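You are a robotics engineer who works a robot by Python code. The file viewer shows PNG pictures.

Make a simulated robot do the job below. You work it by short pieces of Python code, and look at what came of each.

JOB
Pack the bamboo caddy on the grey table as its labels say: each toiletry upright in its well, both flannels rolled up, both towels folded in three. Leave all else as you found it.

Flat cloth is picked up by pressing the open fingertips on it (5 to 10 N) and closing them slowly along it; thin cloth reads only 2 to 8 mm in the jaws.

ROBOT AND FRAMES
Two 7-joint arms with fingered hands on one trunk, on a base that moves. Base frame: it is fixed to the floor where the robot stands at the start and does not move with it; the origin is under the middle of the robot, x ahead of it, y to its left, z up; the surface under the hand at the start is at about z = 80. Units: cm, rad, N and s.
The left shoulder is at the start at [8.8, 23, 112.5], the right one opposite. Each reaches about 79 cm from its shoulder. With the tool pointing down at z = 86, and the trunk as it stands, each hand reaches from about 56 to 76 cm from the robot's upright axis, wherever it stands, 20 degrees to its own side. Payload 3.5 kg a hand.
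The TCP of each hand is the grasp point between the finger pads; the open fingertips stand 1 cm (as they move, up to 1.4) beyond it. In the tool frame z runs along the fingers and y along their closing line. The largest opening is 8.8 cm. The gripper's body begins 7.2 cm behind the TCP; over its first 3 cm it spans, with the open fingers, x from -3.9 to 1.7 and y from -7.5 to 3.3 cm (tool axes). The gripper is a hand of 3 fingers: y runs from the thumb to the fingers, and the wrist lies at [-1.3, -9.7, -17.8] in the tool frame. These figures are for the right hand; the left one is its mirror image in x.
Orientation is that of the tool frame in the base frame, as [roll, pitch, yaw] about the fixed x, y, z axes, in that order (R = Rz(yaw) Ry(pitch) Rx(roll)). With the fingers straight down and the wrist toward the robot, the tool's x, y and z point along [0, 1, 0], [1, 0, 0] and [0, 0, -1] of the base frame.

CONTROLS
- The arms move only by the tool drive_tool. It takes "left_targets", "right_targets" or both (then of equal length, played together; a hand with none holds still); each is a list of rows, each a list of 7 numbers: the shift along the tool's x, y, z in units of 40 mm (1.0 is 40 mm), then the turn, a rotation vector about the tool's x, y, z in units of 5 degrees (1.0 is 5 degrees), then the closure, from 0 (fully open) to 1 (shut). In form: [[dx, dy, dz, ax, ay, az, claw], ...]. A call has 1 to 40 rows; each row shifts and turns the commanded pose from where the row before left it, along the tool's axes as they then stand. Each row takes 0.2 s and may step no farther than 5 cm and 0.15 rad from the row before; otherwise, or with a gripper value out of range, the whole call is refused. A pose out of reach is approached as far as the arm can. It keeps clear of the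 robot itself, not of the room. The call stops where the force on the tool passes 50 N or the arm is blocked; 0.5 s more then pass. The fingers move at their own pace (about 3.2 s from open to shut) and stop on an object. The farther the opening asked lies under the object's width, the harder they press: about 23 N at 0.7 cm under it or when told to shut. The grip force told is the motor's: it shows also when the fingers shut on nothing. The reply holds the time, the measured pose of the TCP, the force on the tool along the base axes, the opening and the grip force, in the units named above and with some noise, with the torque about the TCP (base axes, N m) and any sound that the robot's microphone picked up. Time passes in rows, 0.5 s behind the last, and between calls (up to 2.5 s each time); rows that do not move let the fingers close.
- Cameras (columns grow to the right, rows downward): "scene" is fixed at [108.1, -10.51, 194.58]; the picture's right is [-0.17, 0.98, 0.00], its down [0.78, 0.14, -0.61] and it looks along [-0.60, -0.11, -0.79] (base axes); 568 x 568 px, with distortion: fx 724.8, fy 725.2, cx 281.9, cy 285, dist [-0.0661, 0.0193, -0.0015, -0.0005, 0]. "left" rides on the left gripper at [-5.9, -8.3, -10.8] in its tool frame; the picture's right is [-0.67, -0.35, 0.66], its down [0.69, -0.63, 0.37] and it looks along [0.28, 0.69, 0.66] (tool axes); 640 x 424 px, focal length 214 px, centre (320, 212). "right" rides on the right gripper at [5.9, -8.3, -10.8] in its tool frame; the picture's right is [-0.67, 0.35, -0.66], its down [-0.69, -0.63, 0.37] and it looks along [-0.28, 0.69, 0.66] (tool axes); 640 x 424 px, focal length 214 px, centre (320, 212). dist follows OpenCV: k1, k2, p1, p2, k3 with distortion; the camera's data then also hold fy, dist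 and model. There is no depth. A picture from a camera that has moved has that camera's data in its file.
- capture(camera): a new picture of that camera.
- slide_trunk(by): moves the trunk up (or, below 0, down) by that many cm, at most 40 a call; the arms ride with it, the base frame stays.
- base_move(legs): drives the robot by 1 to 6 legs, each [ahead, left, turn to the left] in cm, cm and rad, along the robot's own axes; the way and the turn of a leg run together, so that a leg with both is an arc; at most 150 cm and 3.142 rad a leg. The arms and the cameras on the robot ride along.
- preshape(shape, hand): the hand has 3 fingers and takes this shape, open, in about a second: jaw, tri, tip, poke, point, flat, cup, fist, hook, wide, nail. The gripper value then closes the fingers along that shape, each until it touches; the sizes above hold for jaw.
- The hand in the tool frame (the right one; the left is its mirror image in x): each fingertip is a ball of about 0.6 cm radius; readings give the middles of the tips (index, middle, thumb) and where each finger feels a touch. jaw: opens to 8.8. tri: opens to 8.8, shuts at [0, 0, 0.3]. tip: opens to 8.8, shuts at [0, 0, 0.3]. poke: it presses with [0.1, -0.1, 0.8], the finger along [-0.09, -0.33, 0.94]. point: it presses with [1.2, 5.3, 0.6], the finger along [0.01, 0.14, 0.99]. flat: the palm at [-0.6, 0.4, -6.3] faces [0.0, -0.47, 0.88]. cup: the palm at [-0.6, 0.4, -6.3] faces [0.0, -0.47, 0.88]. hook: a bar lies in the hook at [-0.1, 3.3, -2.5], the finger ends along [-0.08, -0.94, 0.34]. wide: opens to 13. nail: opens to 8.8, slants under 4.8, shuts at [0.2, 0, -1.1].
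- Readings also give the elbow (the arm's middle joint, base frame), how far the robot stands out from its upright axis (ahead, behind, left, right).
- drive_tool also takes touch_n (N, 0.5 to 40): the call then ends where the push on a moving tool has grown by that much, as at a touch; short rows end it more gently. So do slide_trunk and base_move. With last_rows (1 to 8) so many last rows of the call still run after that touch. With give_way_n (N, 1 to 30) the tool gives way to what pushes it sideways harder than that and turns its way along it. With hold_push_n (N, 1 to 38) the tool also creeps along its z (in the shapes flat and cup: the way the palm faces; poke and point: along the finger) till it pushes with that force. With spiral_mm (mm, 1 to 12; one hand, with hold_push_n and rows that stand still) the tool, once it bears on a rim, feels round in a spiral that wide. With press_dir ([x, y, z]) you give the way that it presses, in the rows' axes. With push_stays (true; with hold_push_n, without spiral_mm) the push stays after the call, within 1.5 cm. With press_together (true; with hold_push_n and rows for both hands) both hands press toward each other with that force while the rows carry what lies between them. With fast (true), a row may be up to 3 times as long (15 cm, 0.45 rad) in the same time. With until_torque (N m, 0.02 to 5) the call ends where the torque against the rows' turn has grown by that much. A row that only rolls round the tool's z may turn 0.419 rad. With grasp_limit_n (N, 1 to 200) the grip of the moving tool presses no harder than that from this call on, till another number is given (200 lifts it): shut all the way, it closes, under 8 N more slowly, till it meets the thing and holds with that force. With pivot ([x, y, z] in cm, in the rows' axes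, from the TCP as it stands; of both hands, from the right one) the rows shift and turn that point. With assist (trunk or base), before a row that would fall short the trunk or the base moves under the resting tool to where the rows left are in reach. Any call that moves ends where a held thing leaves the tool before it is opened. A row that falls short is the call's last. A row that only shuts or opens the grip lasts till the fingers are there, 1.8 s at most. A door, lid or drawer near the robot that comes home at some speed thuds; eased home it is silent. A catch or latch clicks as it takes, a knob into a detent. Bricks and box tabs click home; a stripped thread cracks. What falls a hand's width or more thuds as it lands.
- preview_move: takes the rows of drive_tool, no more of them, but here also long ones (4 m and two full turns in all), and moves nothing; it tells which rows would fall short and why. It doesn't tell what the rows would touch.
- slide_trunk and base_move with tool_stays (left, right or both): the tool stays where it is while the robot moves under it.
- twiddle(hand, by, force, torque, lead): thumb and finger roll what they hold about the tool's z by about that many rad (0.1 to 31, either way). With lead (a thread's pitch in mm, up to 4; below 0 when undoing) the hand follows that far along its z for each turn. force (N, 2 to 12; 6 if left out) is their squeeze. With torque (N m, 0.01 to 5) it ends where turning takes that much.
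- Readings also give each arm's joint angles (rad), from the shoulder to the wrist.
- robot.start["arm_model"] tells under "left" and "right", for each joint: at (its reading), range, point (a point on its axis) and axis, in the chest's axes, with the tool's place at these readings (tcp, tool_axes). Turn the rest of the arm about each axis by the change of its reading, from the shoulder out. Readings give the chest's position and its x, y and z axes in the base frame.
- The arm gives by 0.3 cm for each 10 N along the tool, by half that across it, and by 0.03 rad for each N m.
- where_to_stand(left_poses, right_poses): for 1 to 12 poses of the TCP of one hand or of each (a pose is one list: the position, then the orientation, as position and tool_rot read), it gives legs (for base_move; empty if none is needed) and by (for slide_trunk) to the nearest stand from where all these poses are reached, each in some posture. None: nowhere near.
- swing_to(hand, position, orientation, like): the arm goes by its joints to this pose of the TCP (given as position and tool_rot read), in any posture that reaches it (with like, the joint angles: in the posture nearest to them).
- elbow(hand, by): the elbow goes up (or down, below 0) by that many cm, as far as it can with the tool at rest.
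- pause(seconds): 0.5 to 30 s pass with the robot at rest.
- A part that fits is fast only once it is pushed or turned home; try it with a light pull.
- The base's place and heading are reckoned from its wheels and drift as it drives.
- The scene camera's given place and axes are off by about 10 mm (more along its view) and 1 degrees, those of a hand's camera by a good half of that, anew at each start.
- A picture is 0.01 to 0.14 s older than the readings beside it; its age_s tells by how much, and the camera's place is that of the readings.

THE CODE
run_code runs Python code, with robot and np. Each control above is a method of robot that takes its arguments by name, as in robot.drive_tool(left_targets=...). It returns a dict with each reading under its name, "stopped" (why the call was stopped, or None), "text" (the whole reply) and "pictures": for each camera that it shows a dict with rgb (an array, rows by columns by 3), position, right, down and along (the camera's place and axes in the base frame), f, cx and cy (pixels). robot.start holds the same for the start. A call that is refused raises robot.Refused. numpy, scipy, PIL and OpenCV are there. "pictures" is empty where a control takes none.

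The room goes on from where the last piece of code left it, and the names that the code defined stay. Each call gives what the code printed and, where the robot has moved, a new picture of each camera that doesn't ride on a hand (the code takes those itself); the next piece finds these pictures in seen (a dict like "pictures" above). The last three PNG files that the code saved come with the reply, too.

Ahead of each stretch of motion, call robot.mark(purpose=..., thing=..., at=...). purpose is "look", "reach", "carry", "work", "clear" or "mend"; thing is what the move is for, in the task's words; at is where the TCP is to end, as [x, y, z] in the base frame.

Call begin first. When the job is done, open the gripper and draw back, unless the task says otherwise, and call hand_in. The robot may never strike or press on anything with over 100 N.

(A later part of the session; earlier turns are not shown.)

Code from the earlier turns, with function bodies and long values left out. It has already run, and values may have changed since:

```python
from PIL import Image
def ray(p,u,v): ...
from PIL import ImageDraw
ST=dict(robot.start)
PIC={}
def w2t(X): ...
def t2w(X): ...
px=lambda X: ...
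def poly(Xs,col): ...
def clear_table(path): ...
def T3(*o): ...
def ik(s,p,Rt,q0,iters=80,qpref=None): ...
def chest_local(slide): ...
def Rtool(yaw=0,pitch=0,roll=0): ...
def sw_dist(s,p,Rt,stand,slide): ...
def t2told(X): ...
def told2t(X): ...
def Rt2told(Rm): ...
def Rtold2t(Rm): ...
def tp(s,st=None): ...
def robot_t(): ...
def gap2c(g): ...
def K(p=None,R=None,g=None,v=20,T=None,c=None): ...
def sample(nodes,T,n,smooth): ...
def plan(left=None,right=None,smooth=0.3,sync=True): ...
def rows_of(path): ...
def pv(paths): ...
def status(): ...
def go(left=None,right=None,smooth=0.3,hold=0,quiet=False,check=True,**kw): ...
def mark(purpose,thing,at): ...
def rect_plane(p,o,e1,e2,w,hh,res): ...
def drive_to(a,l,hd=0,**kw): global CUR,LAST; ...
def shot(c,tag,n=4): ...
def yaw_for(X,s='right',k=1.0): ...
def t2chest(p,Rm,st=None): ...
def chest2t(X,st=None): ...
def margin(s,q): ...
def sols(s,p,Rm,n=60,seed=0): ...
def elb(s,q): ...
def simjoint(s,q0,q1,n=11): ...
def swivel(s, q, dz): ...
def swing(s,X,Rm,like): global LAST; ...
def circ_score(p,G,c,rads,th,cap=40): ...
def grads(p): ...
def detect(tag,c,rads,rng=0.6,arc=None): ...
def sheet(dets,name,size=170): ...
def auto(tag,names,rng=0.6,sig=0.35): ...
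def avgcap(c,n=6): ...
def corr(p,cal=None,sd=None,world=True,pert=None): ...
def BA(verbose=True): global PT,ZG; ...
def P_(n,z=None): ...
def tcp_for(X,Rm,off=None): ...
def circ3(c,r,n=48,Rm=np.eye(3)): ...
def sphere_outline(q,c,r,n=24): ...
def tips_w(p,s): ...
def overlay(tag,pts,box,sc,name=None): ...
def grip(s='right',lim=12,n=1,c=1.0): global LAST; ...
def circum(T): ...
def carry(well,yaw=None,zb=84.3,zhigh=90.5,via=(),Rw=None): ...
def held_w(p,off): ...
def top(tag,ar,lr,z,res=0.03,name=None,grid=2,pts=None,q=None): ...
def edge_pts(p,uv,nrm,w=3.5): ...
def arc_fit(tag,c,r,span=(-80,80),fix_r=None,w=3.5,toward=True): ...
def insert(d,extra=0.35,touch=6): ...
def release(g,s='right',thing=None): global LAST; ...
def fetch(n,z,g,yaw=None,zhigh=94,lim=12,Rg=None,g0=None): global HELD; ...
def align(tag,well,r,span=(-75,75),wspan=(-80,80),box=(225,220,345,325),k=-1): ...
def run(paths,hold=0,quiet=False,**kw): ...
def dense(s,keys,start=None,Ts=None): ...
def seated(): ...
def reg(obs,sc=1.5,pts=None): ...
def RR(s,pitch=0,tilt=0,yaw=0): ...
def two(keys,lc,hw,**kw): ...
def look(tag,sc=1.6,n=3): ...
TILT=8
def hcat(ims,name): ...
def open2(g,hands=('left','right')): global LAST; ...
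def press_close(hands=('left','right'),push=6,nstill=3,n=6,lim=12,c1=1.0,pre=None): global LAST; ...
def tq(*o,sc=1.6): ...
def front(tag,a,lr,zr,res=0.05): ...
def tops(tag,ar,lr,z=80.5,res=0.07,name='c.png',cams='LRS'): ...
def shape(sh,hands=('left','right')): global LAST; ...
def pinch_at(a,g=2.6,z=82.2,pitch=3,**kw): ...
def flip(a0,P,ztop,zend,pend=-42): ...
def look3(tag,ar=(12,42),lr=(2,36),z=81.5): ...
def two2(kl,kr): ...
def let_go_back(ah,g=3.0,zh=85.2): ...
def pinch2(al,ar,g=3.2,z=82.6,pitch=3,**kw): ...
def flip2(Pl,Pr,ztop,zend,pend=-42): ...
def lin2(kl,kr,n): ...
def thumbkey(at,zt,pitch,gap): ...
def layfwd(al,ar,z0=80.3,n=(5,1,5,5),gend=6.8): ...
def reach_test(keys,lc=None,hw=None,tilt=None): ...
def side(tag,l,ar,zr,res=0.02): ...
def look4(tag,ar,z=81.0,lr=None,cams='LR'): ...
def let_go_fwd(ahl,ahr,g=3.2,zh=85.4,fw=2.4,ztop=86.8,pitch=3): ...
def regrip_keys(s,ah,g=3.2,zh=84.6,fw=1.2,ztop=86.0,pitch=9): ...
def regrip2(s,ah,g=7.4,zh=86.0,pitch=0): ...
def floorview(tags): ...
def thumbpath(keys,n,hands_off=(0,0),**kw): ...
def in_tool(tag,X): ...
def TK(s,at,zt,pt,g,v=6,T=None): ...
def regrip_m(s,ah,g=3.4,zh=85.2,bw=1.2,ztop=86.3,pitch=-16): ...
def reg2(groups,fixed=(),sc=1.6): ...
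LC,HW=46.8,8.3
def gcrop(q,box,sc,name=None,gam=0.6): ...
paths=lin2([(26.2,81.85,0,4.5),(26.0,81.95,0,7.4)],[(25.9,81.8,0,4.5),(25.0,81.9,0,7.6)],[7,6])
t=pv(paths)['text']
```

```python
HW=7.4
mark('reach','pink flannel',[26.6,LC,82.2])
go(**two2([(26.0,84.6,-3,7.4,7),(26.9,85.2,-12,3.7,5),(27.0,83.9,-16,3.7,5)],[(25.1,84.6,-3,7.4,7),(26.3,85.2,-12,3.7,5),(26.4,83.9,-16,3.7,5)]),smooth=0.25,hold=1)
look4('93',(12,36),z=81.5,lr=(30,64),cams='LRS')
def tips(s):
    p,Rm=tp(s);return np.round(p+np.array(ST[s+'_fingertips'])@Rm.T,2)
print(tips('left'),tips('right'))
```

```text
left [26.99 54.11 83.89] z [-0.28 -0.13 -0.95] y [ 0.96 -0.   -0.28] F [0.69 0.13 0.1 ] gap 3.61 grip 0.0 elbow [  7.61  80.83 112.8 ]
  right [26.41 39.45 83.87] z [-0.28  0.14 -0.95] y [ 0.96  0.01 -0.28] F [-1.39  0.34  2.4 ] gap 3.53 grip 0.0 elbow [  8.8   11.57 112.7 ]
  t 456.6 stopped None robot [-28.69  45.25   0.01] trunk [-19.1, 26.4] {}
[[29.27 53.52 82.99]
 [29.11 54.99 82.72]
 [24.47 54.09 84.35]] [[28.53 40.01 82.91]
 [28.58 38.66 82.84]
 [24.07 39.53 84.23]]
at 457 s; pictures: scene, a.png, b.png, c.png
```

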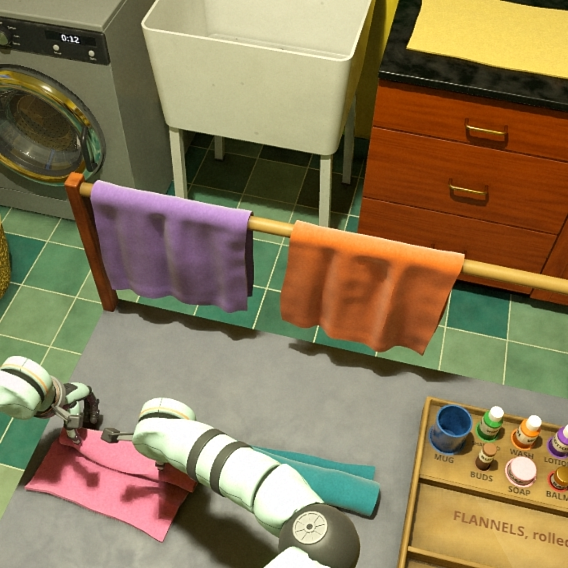

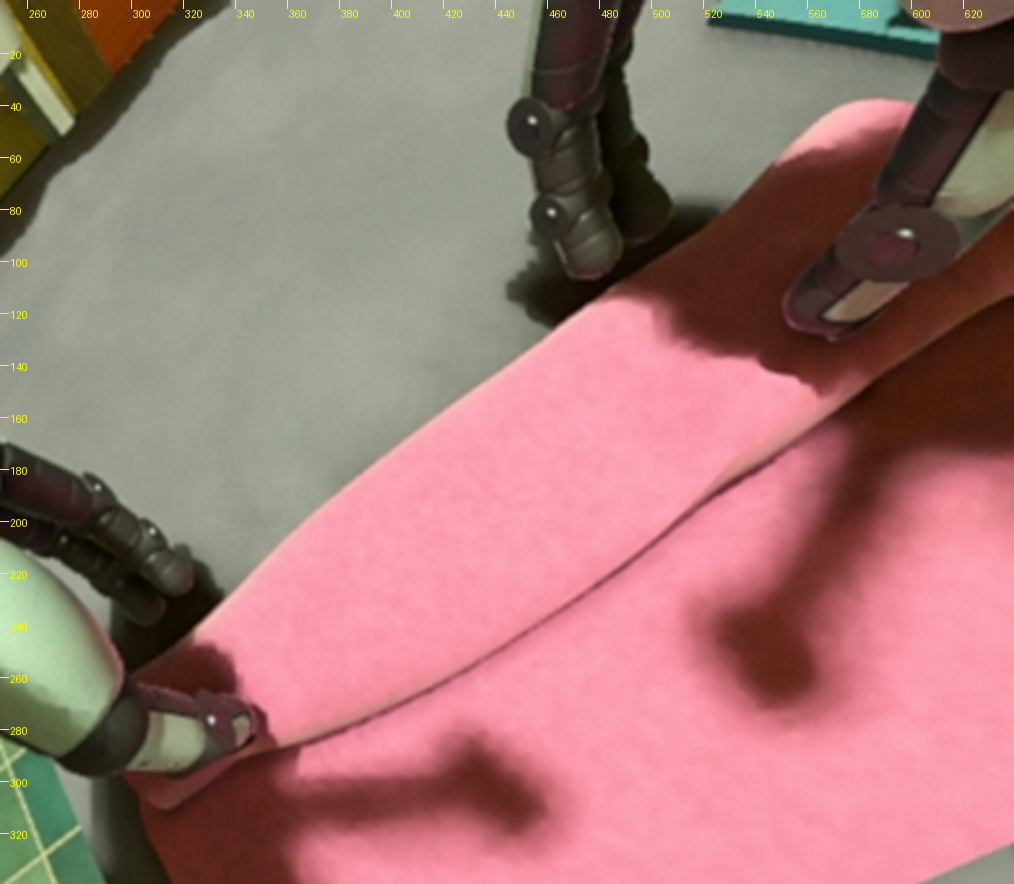

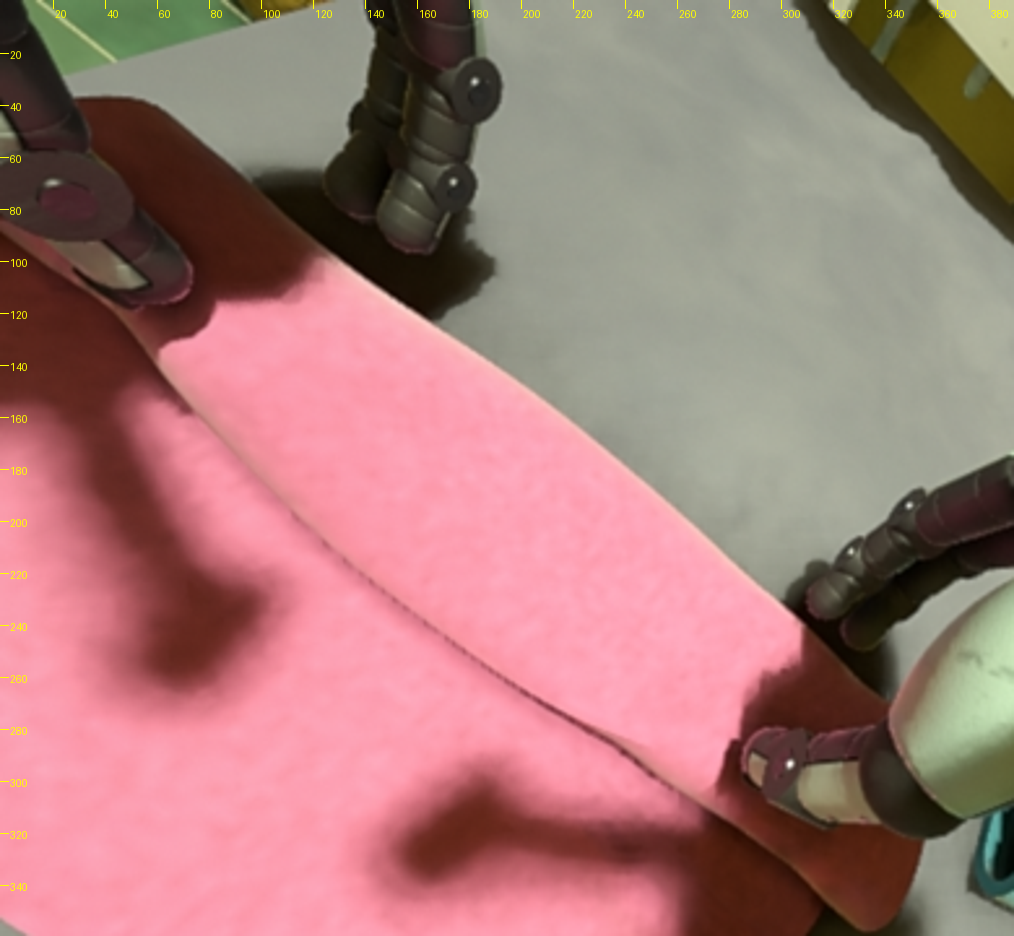

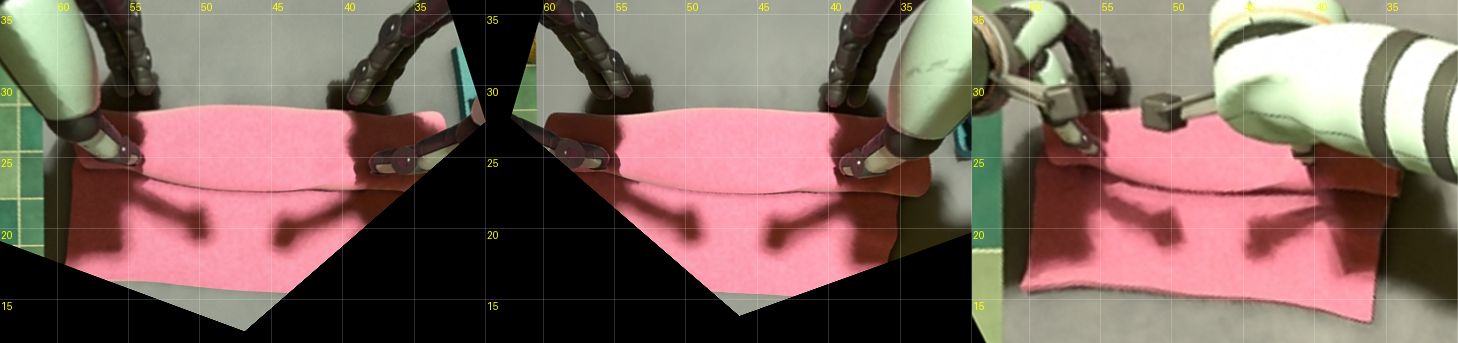

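```python
mark('reach','pink flannel',[26.7,LC,81.5])
go(**two2([(26.95,82.4,-16,3.7,3)],[(26.85,82.4,-16,3.7,3)]),smooth=0.2,quiet=True)
press_close(nstill=5,n=7,lim=15)
look4('94',(12,36),z=81.5,lr=(30,64),cams='LRS')
print(ST['left_fingertips'],ST['right_fingertips'])
```

```text
left [26.59 54.   81.25] z [-0.27 -0.14 -0.95] y [ 0.96 -0.   -0.28] F [0.06 0.22 6.1 ] gap 1.06 grip 14.7 elbow [  7.65  80.63 111.  ]
  right [26.45 39.5  81.25] z [-0.27  0.14 -0.95] y [ 0.96 -0.   -0.28] F [-0.71 -0.04  7.  ] gap 0.76 grip 14.7 elbow [  8.92  12.   111.  ]
  t 464.3 stopped None robot [-28.68  45.25   0.01] trunk [-19.1, 26.4] {'left_mean force': [-0.24, 0.1, 4.53], 'right_mean force': [0.89, -0.67, 4.62]}
[[-0.47, 0.88, 0.27], [0.91, 0.94, 0.24], [-0.05, -1.03, 0.07]] [[0.49, 0.79, 0.23], [-1.06, 0.78, 0.21], [0.21, -0.54, 0.12]]
at 464 s; pictures: scene, a.png, b.png, c.png
```

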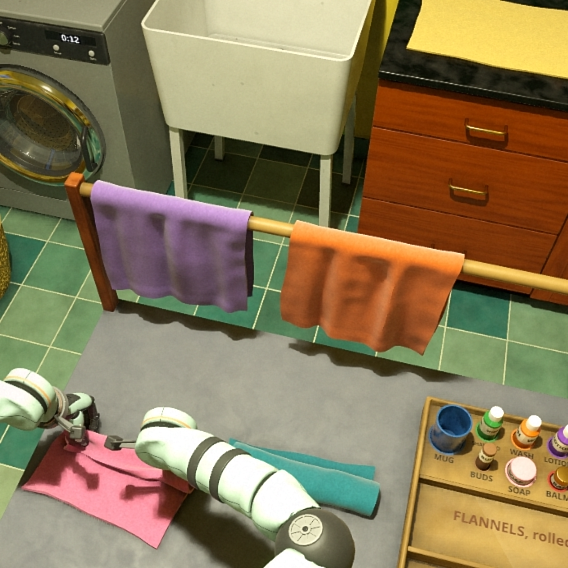

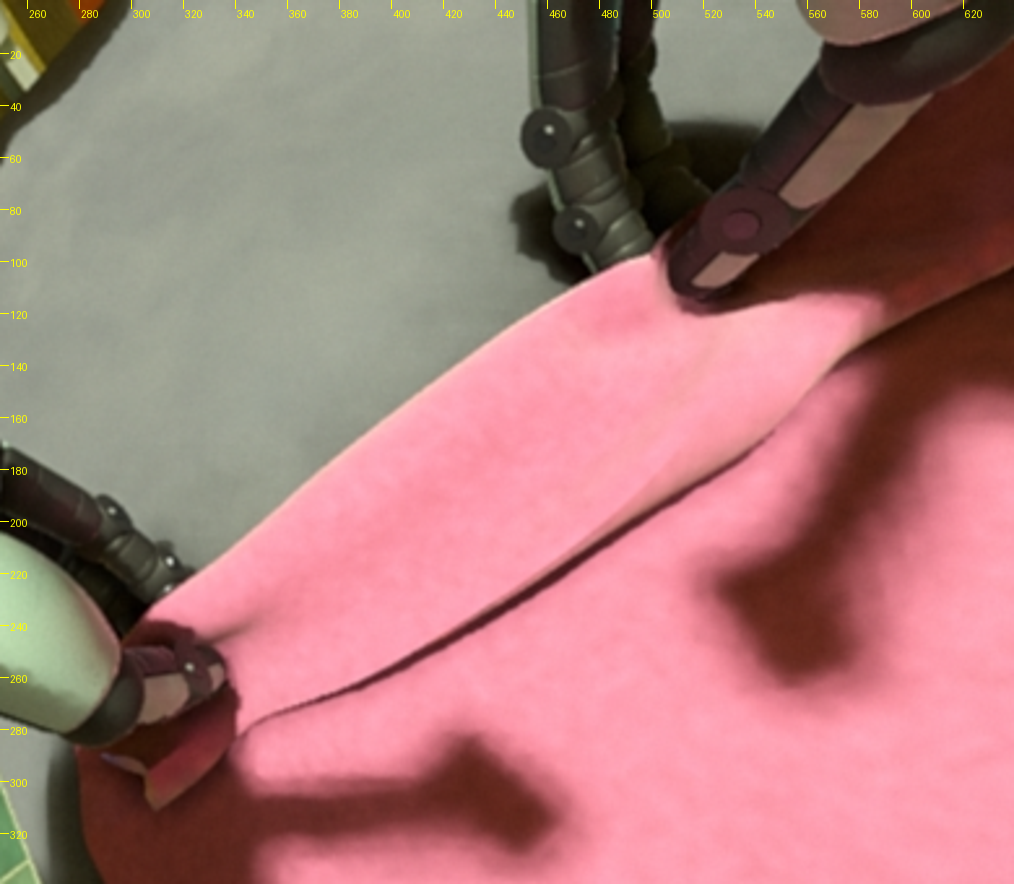

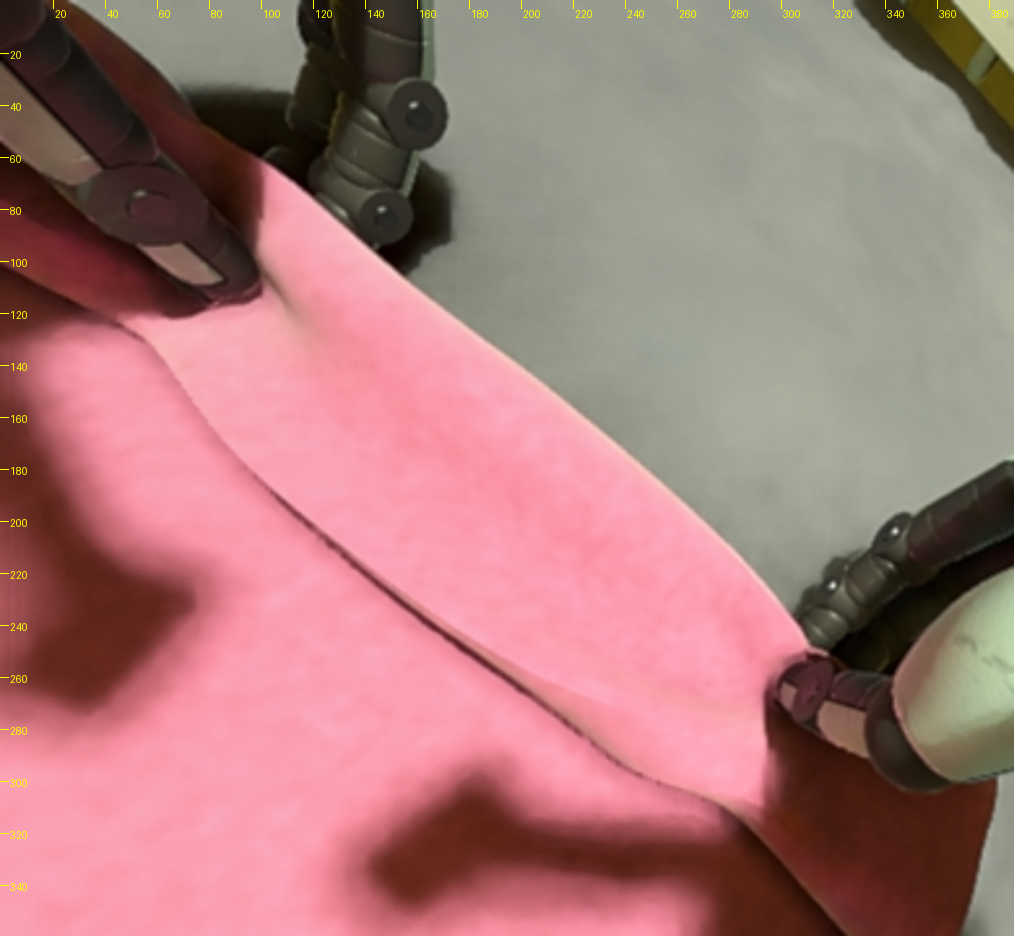

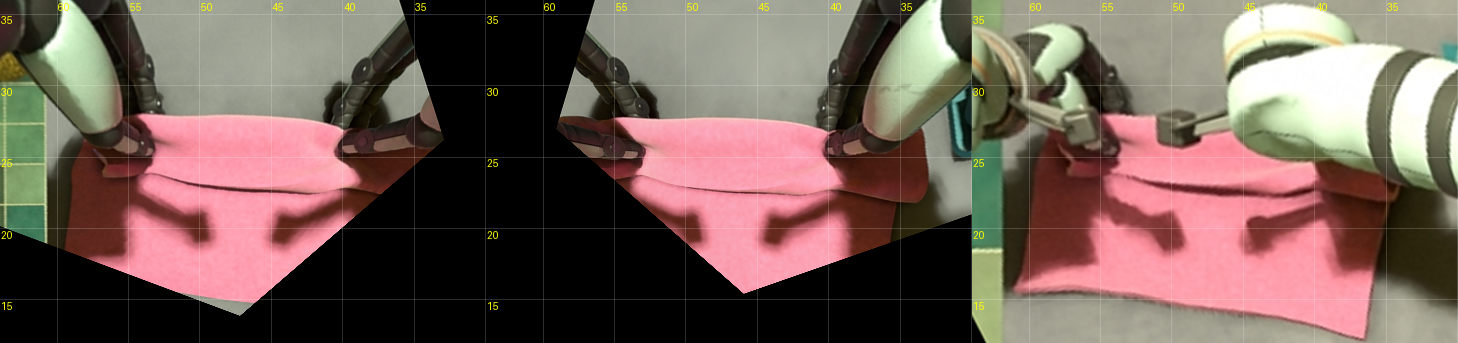

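```python
mark('work','pink flannel',[20.4,LC,82.7])
flip2(20.7,20.1,84.6,82.6,pend=40)
look4('95',(10,34),z=81.5,lr=(30,64),cams='LRS')
print(ST['left_fingertips'],ST['right_fingertips'])
```

```text
left [20.67 54.24 82.67] z [ 0.63 -0.14 -0.76] y [ 0.77 -0.    0.64] F [-2.86 -3.1   0.6 ] gap 0.9 grip 7.5 elbow [  3.45  84.4  101.1 ]
  right [20.03 39.5  82.72] z [ 0.64  0.14 -0.76] y [ 0.76 -0.    0.65] F [-0.62  1.61  1.7 ] gap 0.62 grip 6.8 elbow [ 4.45  8.79 99.  ]
  t 467.2 stopped None robot [-28.69  45.25   0.01] trunk [-19.1, 26.4] {}
[[-0.56, 1.01, 0.37], [1.05, 1.18, 0.39], [-0.07, -0.81, 0.12]] [[0.46, 0.91, 0.37], [-0.85, 0.72, 0.28], [0.18, -0.55, 0.17]]
at 468 s; pictures: scene, a.png, b.png, c.png
```

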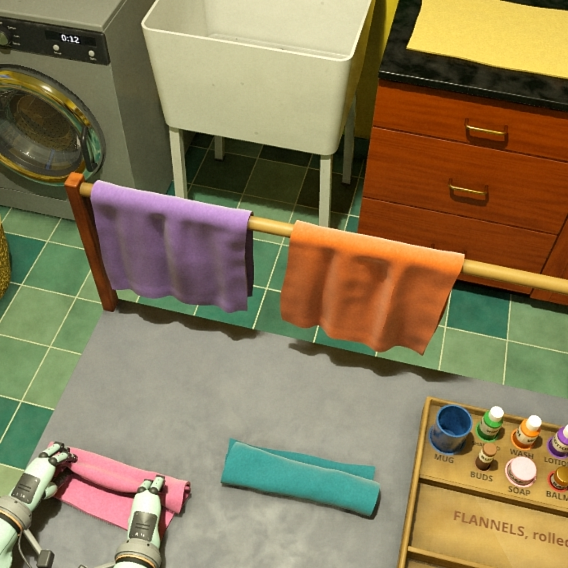

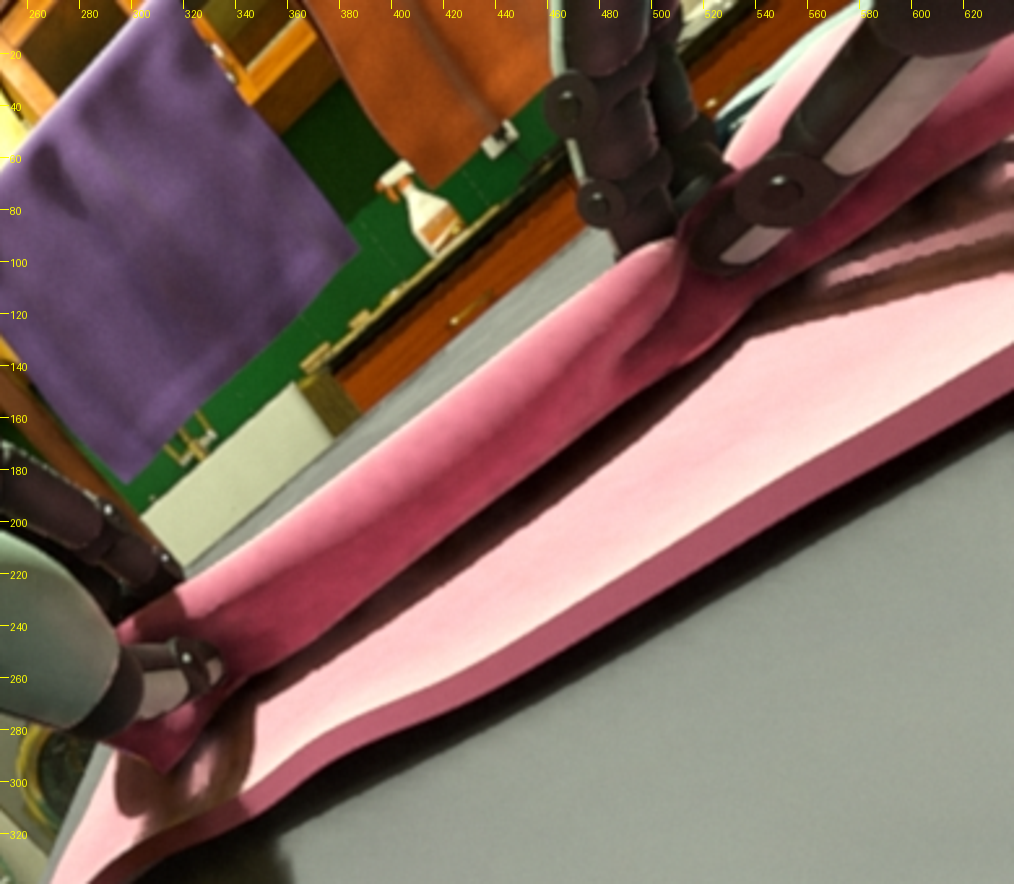

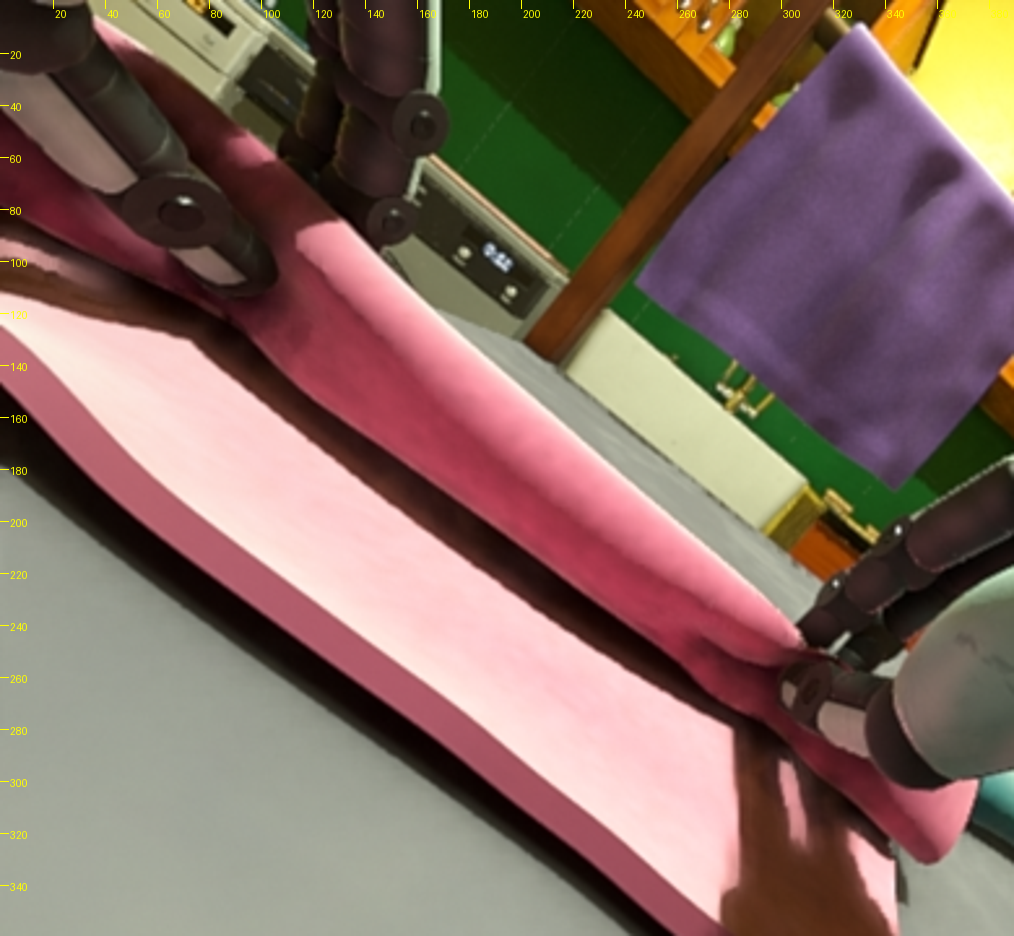

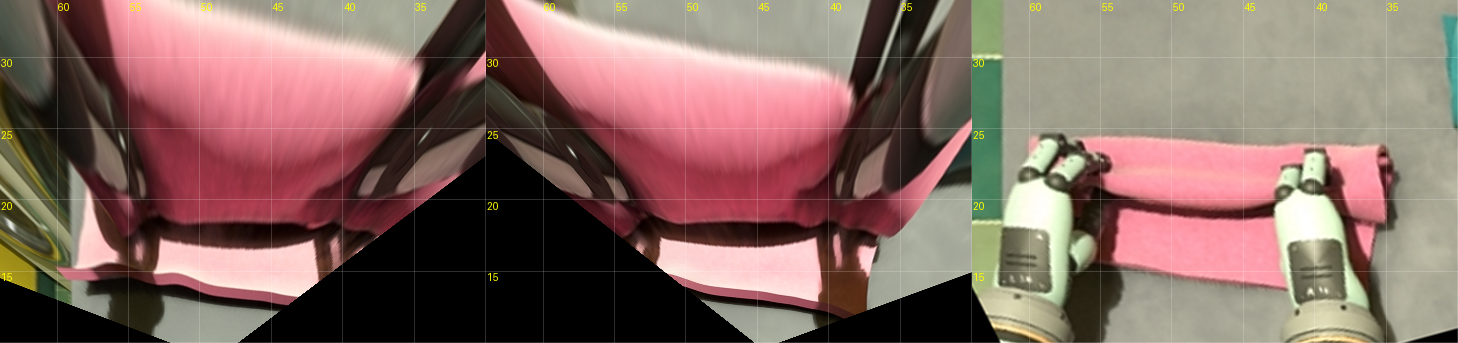

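```python
look('95',n=10)
gcrop(PIC['S95'],(20,425,210,555),6,'c.png',gam=0.8)
gcrop(PIC['L95'],(240,190,400,340),6,'a.png');gcrop(PIC['R95'],(240,190,410,350),6,'b.png')
```

```text
at 468 s; pictures: c.png, a.png, b.png
```

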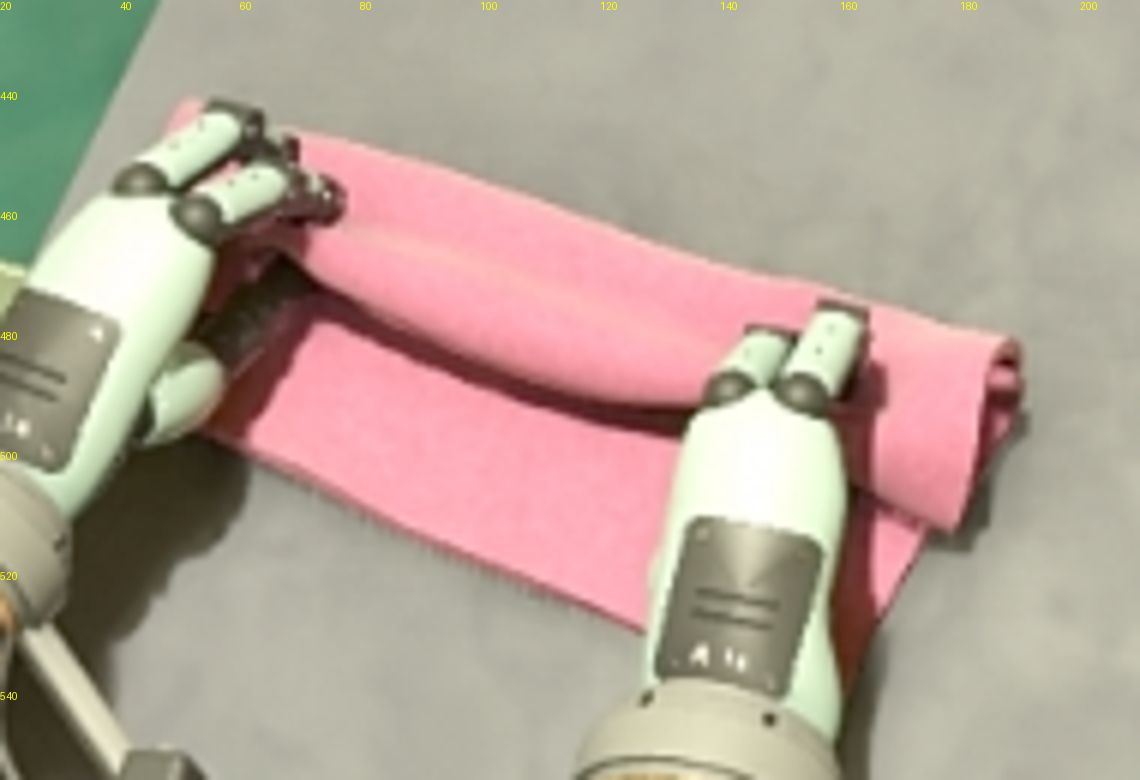

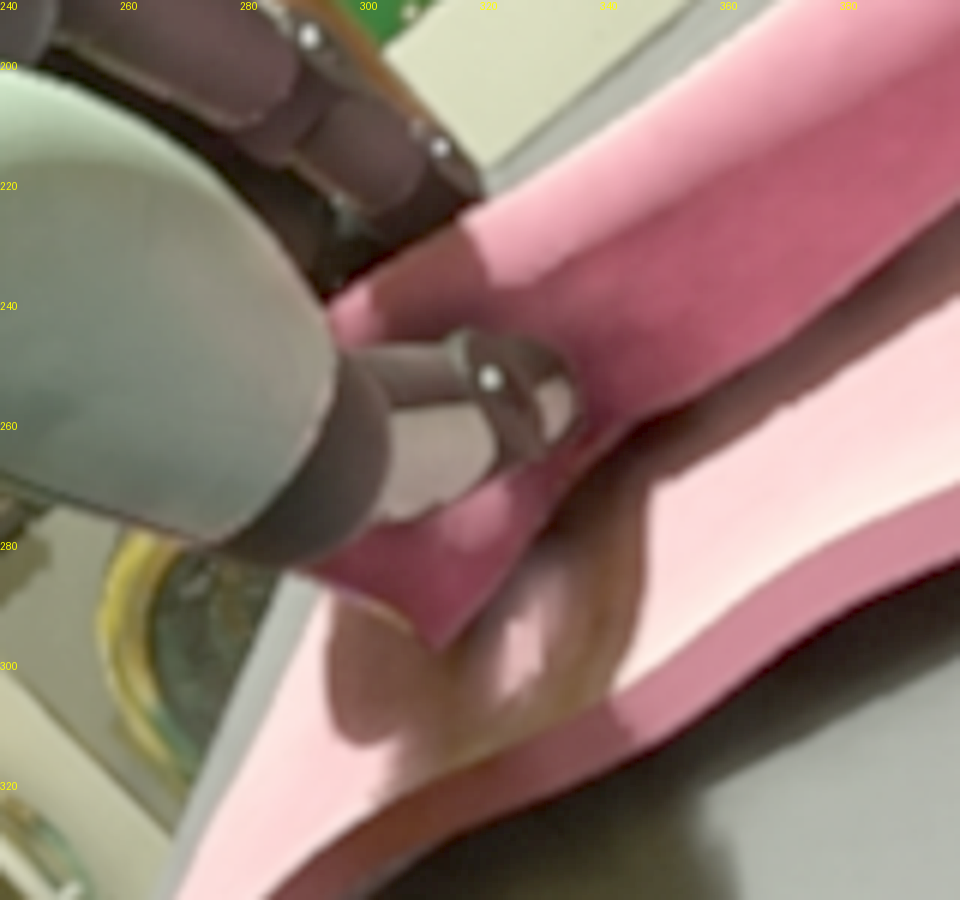

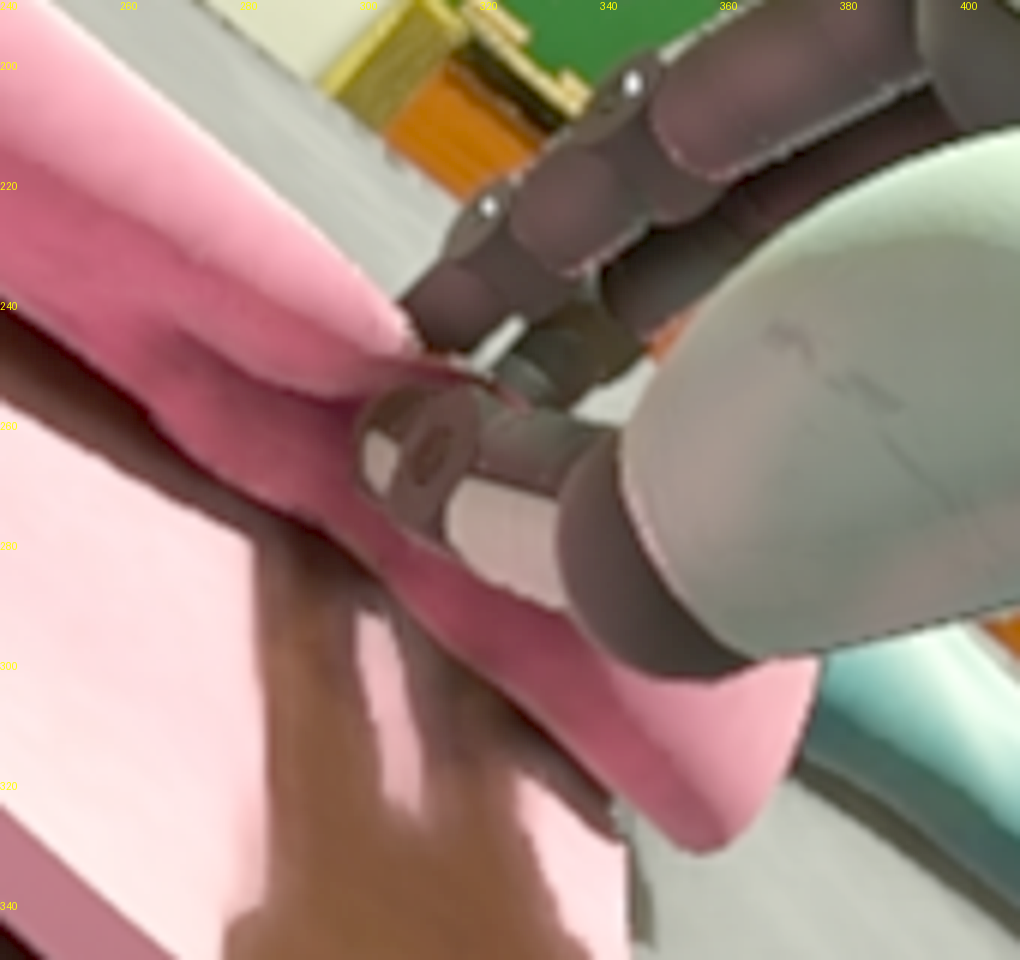

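```python
def onl(tag,u,v,l):
    q=corr(PIC[tag]);o,d=ray(q,u,v);o=w2t(o);d2=w2t(ray(q,u,v)[0]+d)-o;t=(l-o[1])/d2[1];return np.round(o+t*d2,2)
def onzt(tag,u,v,z):
    q=corr(PIC[tag]);o,d=ray(q,u,v);o1=w2t(o);d2=w2t(o+d)-o1;t=(z-o1[2])/d2[2];return np.round(o1+t*d2,2)
for l in(56,57,58,59): print('corner',onl('L95',312,297,l))
for l in(34,35,36): print('rcorner',onl('R95',356,331,l))
for nm,u,v in[('rearL',51,440),('rear',80,448),('rear',120,463),('rearR',186,480),('frontR',177,512),('front',120,490),('front',90,479),('front',70,467)]: print(nm,onzt('S95',u,v,82.3))
for nm,u,v in[('tail',60,500),('tail',90,514),('tail',125,528)]: print(nm,onzt('S95',u,v,80.8))
save2=hcat([side('S95',34.6,(16,27),(79.5,85.5),0.015)],'c.png')
```

```text
corner [18.49 56.   81.11]
corner [20.36 57.   80.33]
corner [22.24 58.   79.56]
corner [24.12 59.   78.78]
rcorner [19.42 34.   80.71]
rcorner [18.18 35.   81.27]
rcorner [16.94 36.   81.82]
rearL [24.33 59.57 82.3 ]
rear [24.3 54.3 82.3]
rear [23.59 46.91 82.3 ]
rearR [23.66 35.55 82.3 ]
frontR [18.29 35.2  82.3 ]
front [19.3  45.18 82.3 ]
front [19.74 50.55 82.3 ]
front [20.77 54.52 82.3 ]
tail [15.63 54.34 80.8 ]
tail [14.79 48.76 80.8 ]
tail [14.16 42.56 80.8 ]
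at 468 s; pictures: c.png
```

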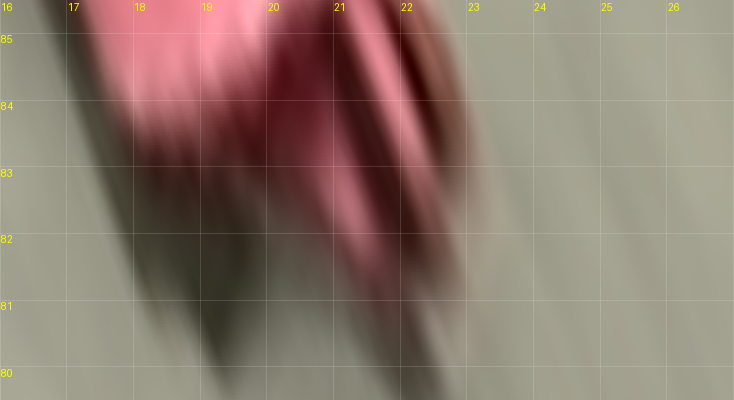

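```python
mark('work','pink flannel',[18.9,LC+HW,82.4])
go(**two2([(20.4,82.4,40,0,2),(18.9,82.4,40,0,2.5)],[(20.0,82.5,40,0,2),(19.5,82.45,40,0,2.5)]),smooth=0.2,hold=1)
look('96',n=6)
gcrop(PIC['S96'],(20,425,210,555),6,'c.png',gam=0.8)
gcrop(PIC['L96'],(250,0,640,340),2.6,'a.png',0.8);gcrop(PIC['R96'],(0,0,390,360),2.6,'b.png',0.8)
```

```text
left [18.92 54.2  82.15] z [ 0.63 -0.14 -0.76] y [ 0.77 -0.    0.64] F [ 0.05 -1.82  0.6 ] gap 0.87 grip 6.8 elbow [ 2.7  84.56 99.8 ]
  right [19.49 39.4  82.46] z [ 0.64  0.14 -0.76] y [0.76 0.01 0.64] F [ 1.01  1.62 -0.2 ] gap 0.64 grip 7.0 elbow [ 4.19  8.53 98.8 ]
  t 469.8 stopped None robot [-28.68  45.25   0.01] trunk [-19.1, 26.4] {}
at 470 s; pictures: scene, c.png, a.png, b.png
```

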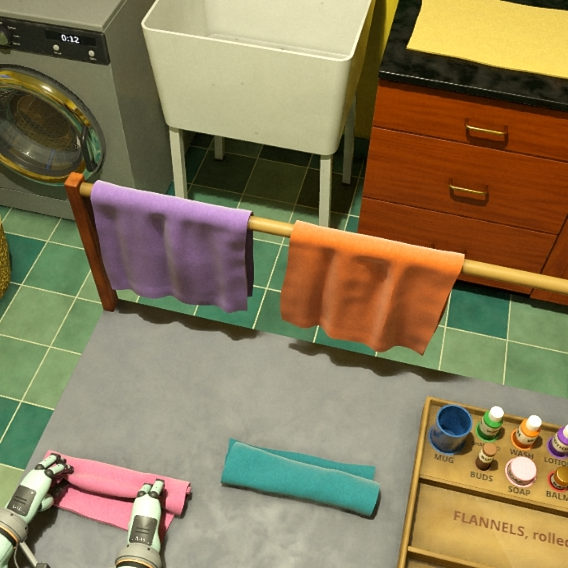

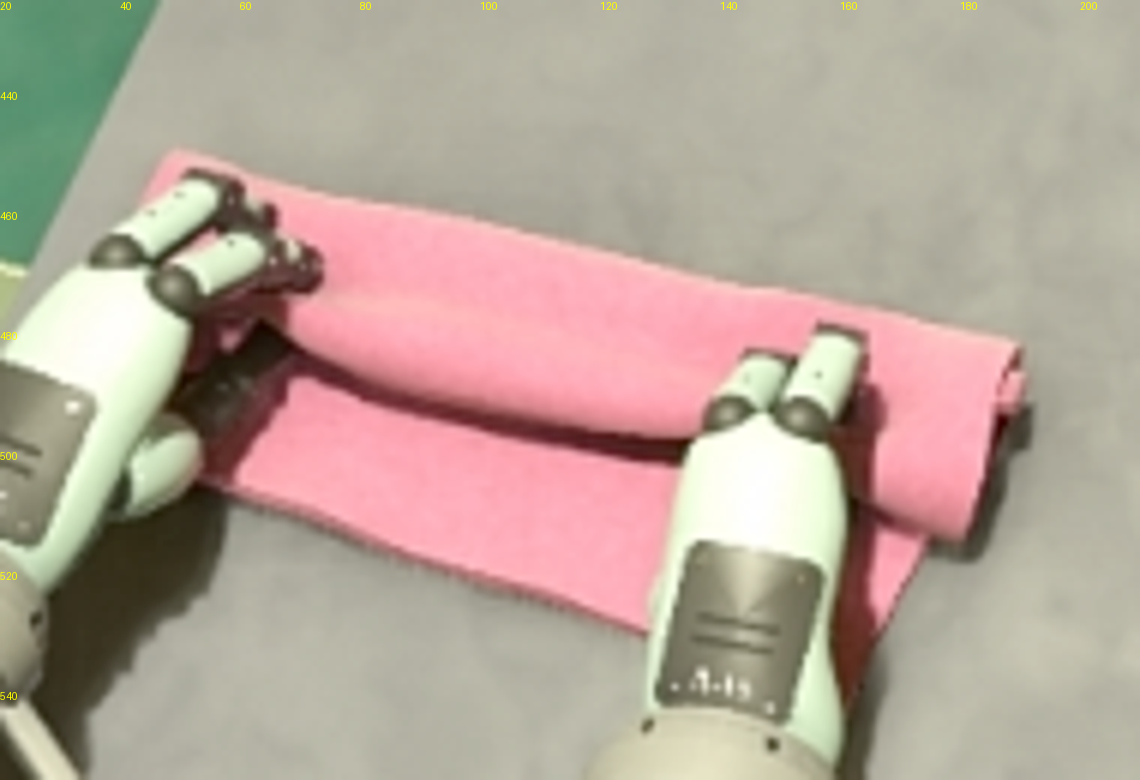

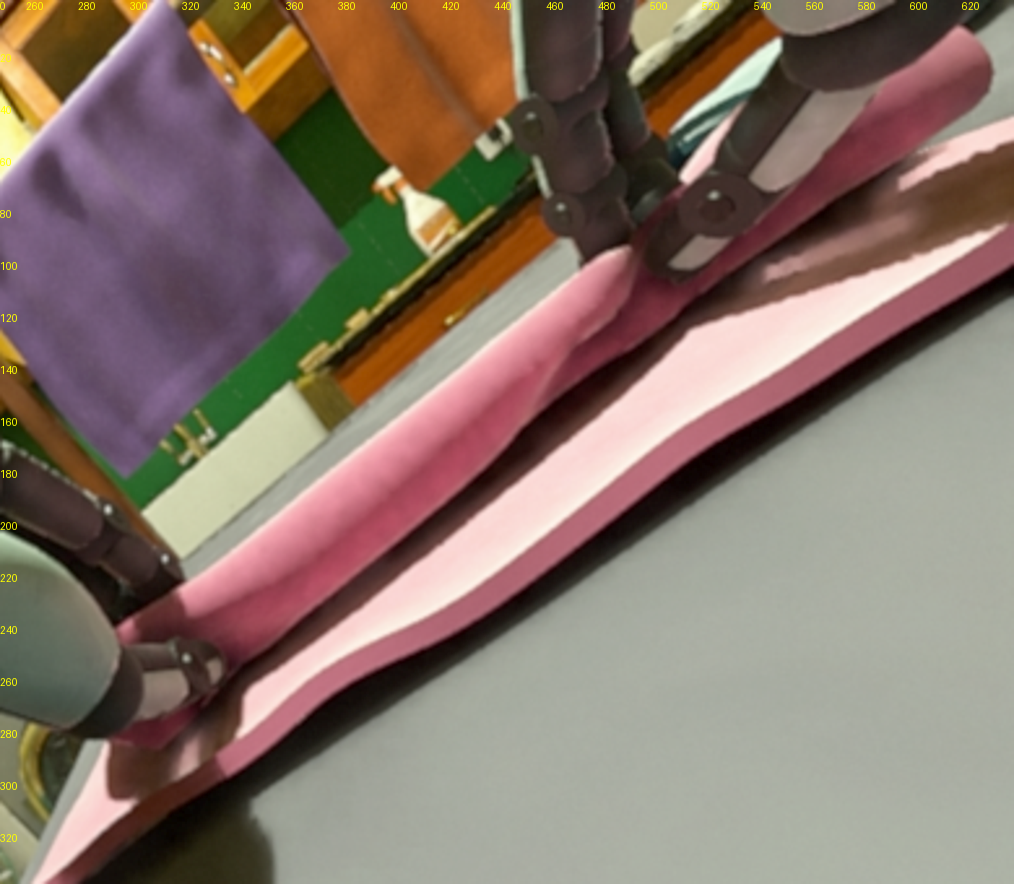

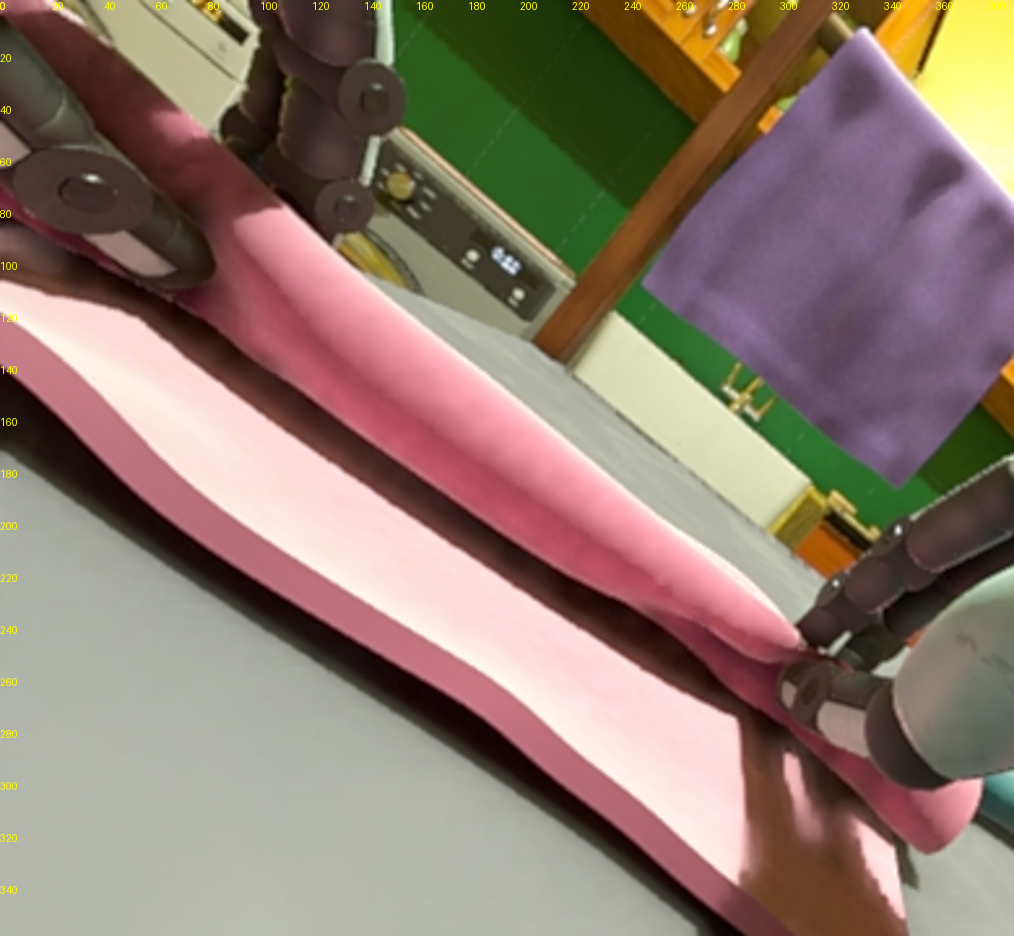

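```python
def release_m(s,ah,g=3.8,zh=85.0,bw=1.6,ztop=86.3,pitch=-16,p0=40):
    sg=1 if s=='left' else -1;p,Rm=tp(s);L=LC+sg*HW
    return [K([p[0]-.1,L,p[2]+.6],RR(s,p0,TILT),g=2.4,T=0.8),K([p[0]-bw,L,p[2]+.9],RR(s,p0-4,TILT),g=2.7,v=3.5),K([p[0]-bw,L,ztop],RR(s,p0-22,TILT),g=g,v=8),K([ah-.2,L,ztop],RR(s,pitch+5,TILT),v=11),K([ah,L,zh],RR(s,pitch,TILT),v=8)]
mark('reach','pink flannel',[22.1,LC,85])
go(left=release_m('left',22.1),right=release_m('right',22.1),smooth=0.25,hold=1)
look4('97',(10,32),z=81.8,lr=(30,64),cams='LRS')
print(tips('left'),tips('right'))
```

```text
left [22.03 54.22 85.06] z [-0.27 -0.14 -0.95] y [ 0.96  0.   -0.27] F [1.3  0.15 1.2 ] gap 3.58 grip 0.1 elbow [  5.98  83.97 110.4 ]
  right [22.19 39.33 84.94] z [-0.27  0.14 -0.95] y [ 0.96  0.   -0.28] F [-0.31  0.55  1.5 ] gap 3.67 grip 0.1 elbow [  7.21   8.72 107.6 ]
  t 474.7 stopped None robot [-28.68  45.25   0.01] trunk [-19.1, 26.4] {}
[[24.39 53.66 84.09]
 [24.32 55.08 83.92]
 [19.47 54.17 85.4 ]] [[24.51 39.96 84.03]
 [24.47 38.55 83.75]
 [19.75 39.3  85.43]]
at 475 s; pictures: scene, a.png, b.png, c.png
```

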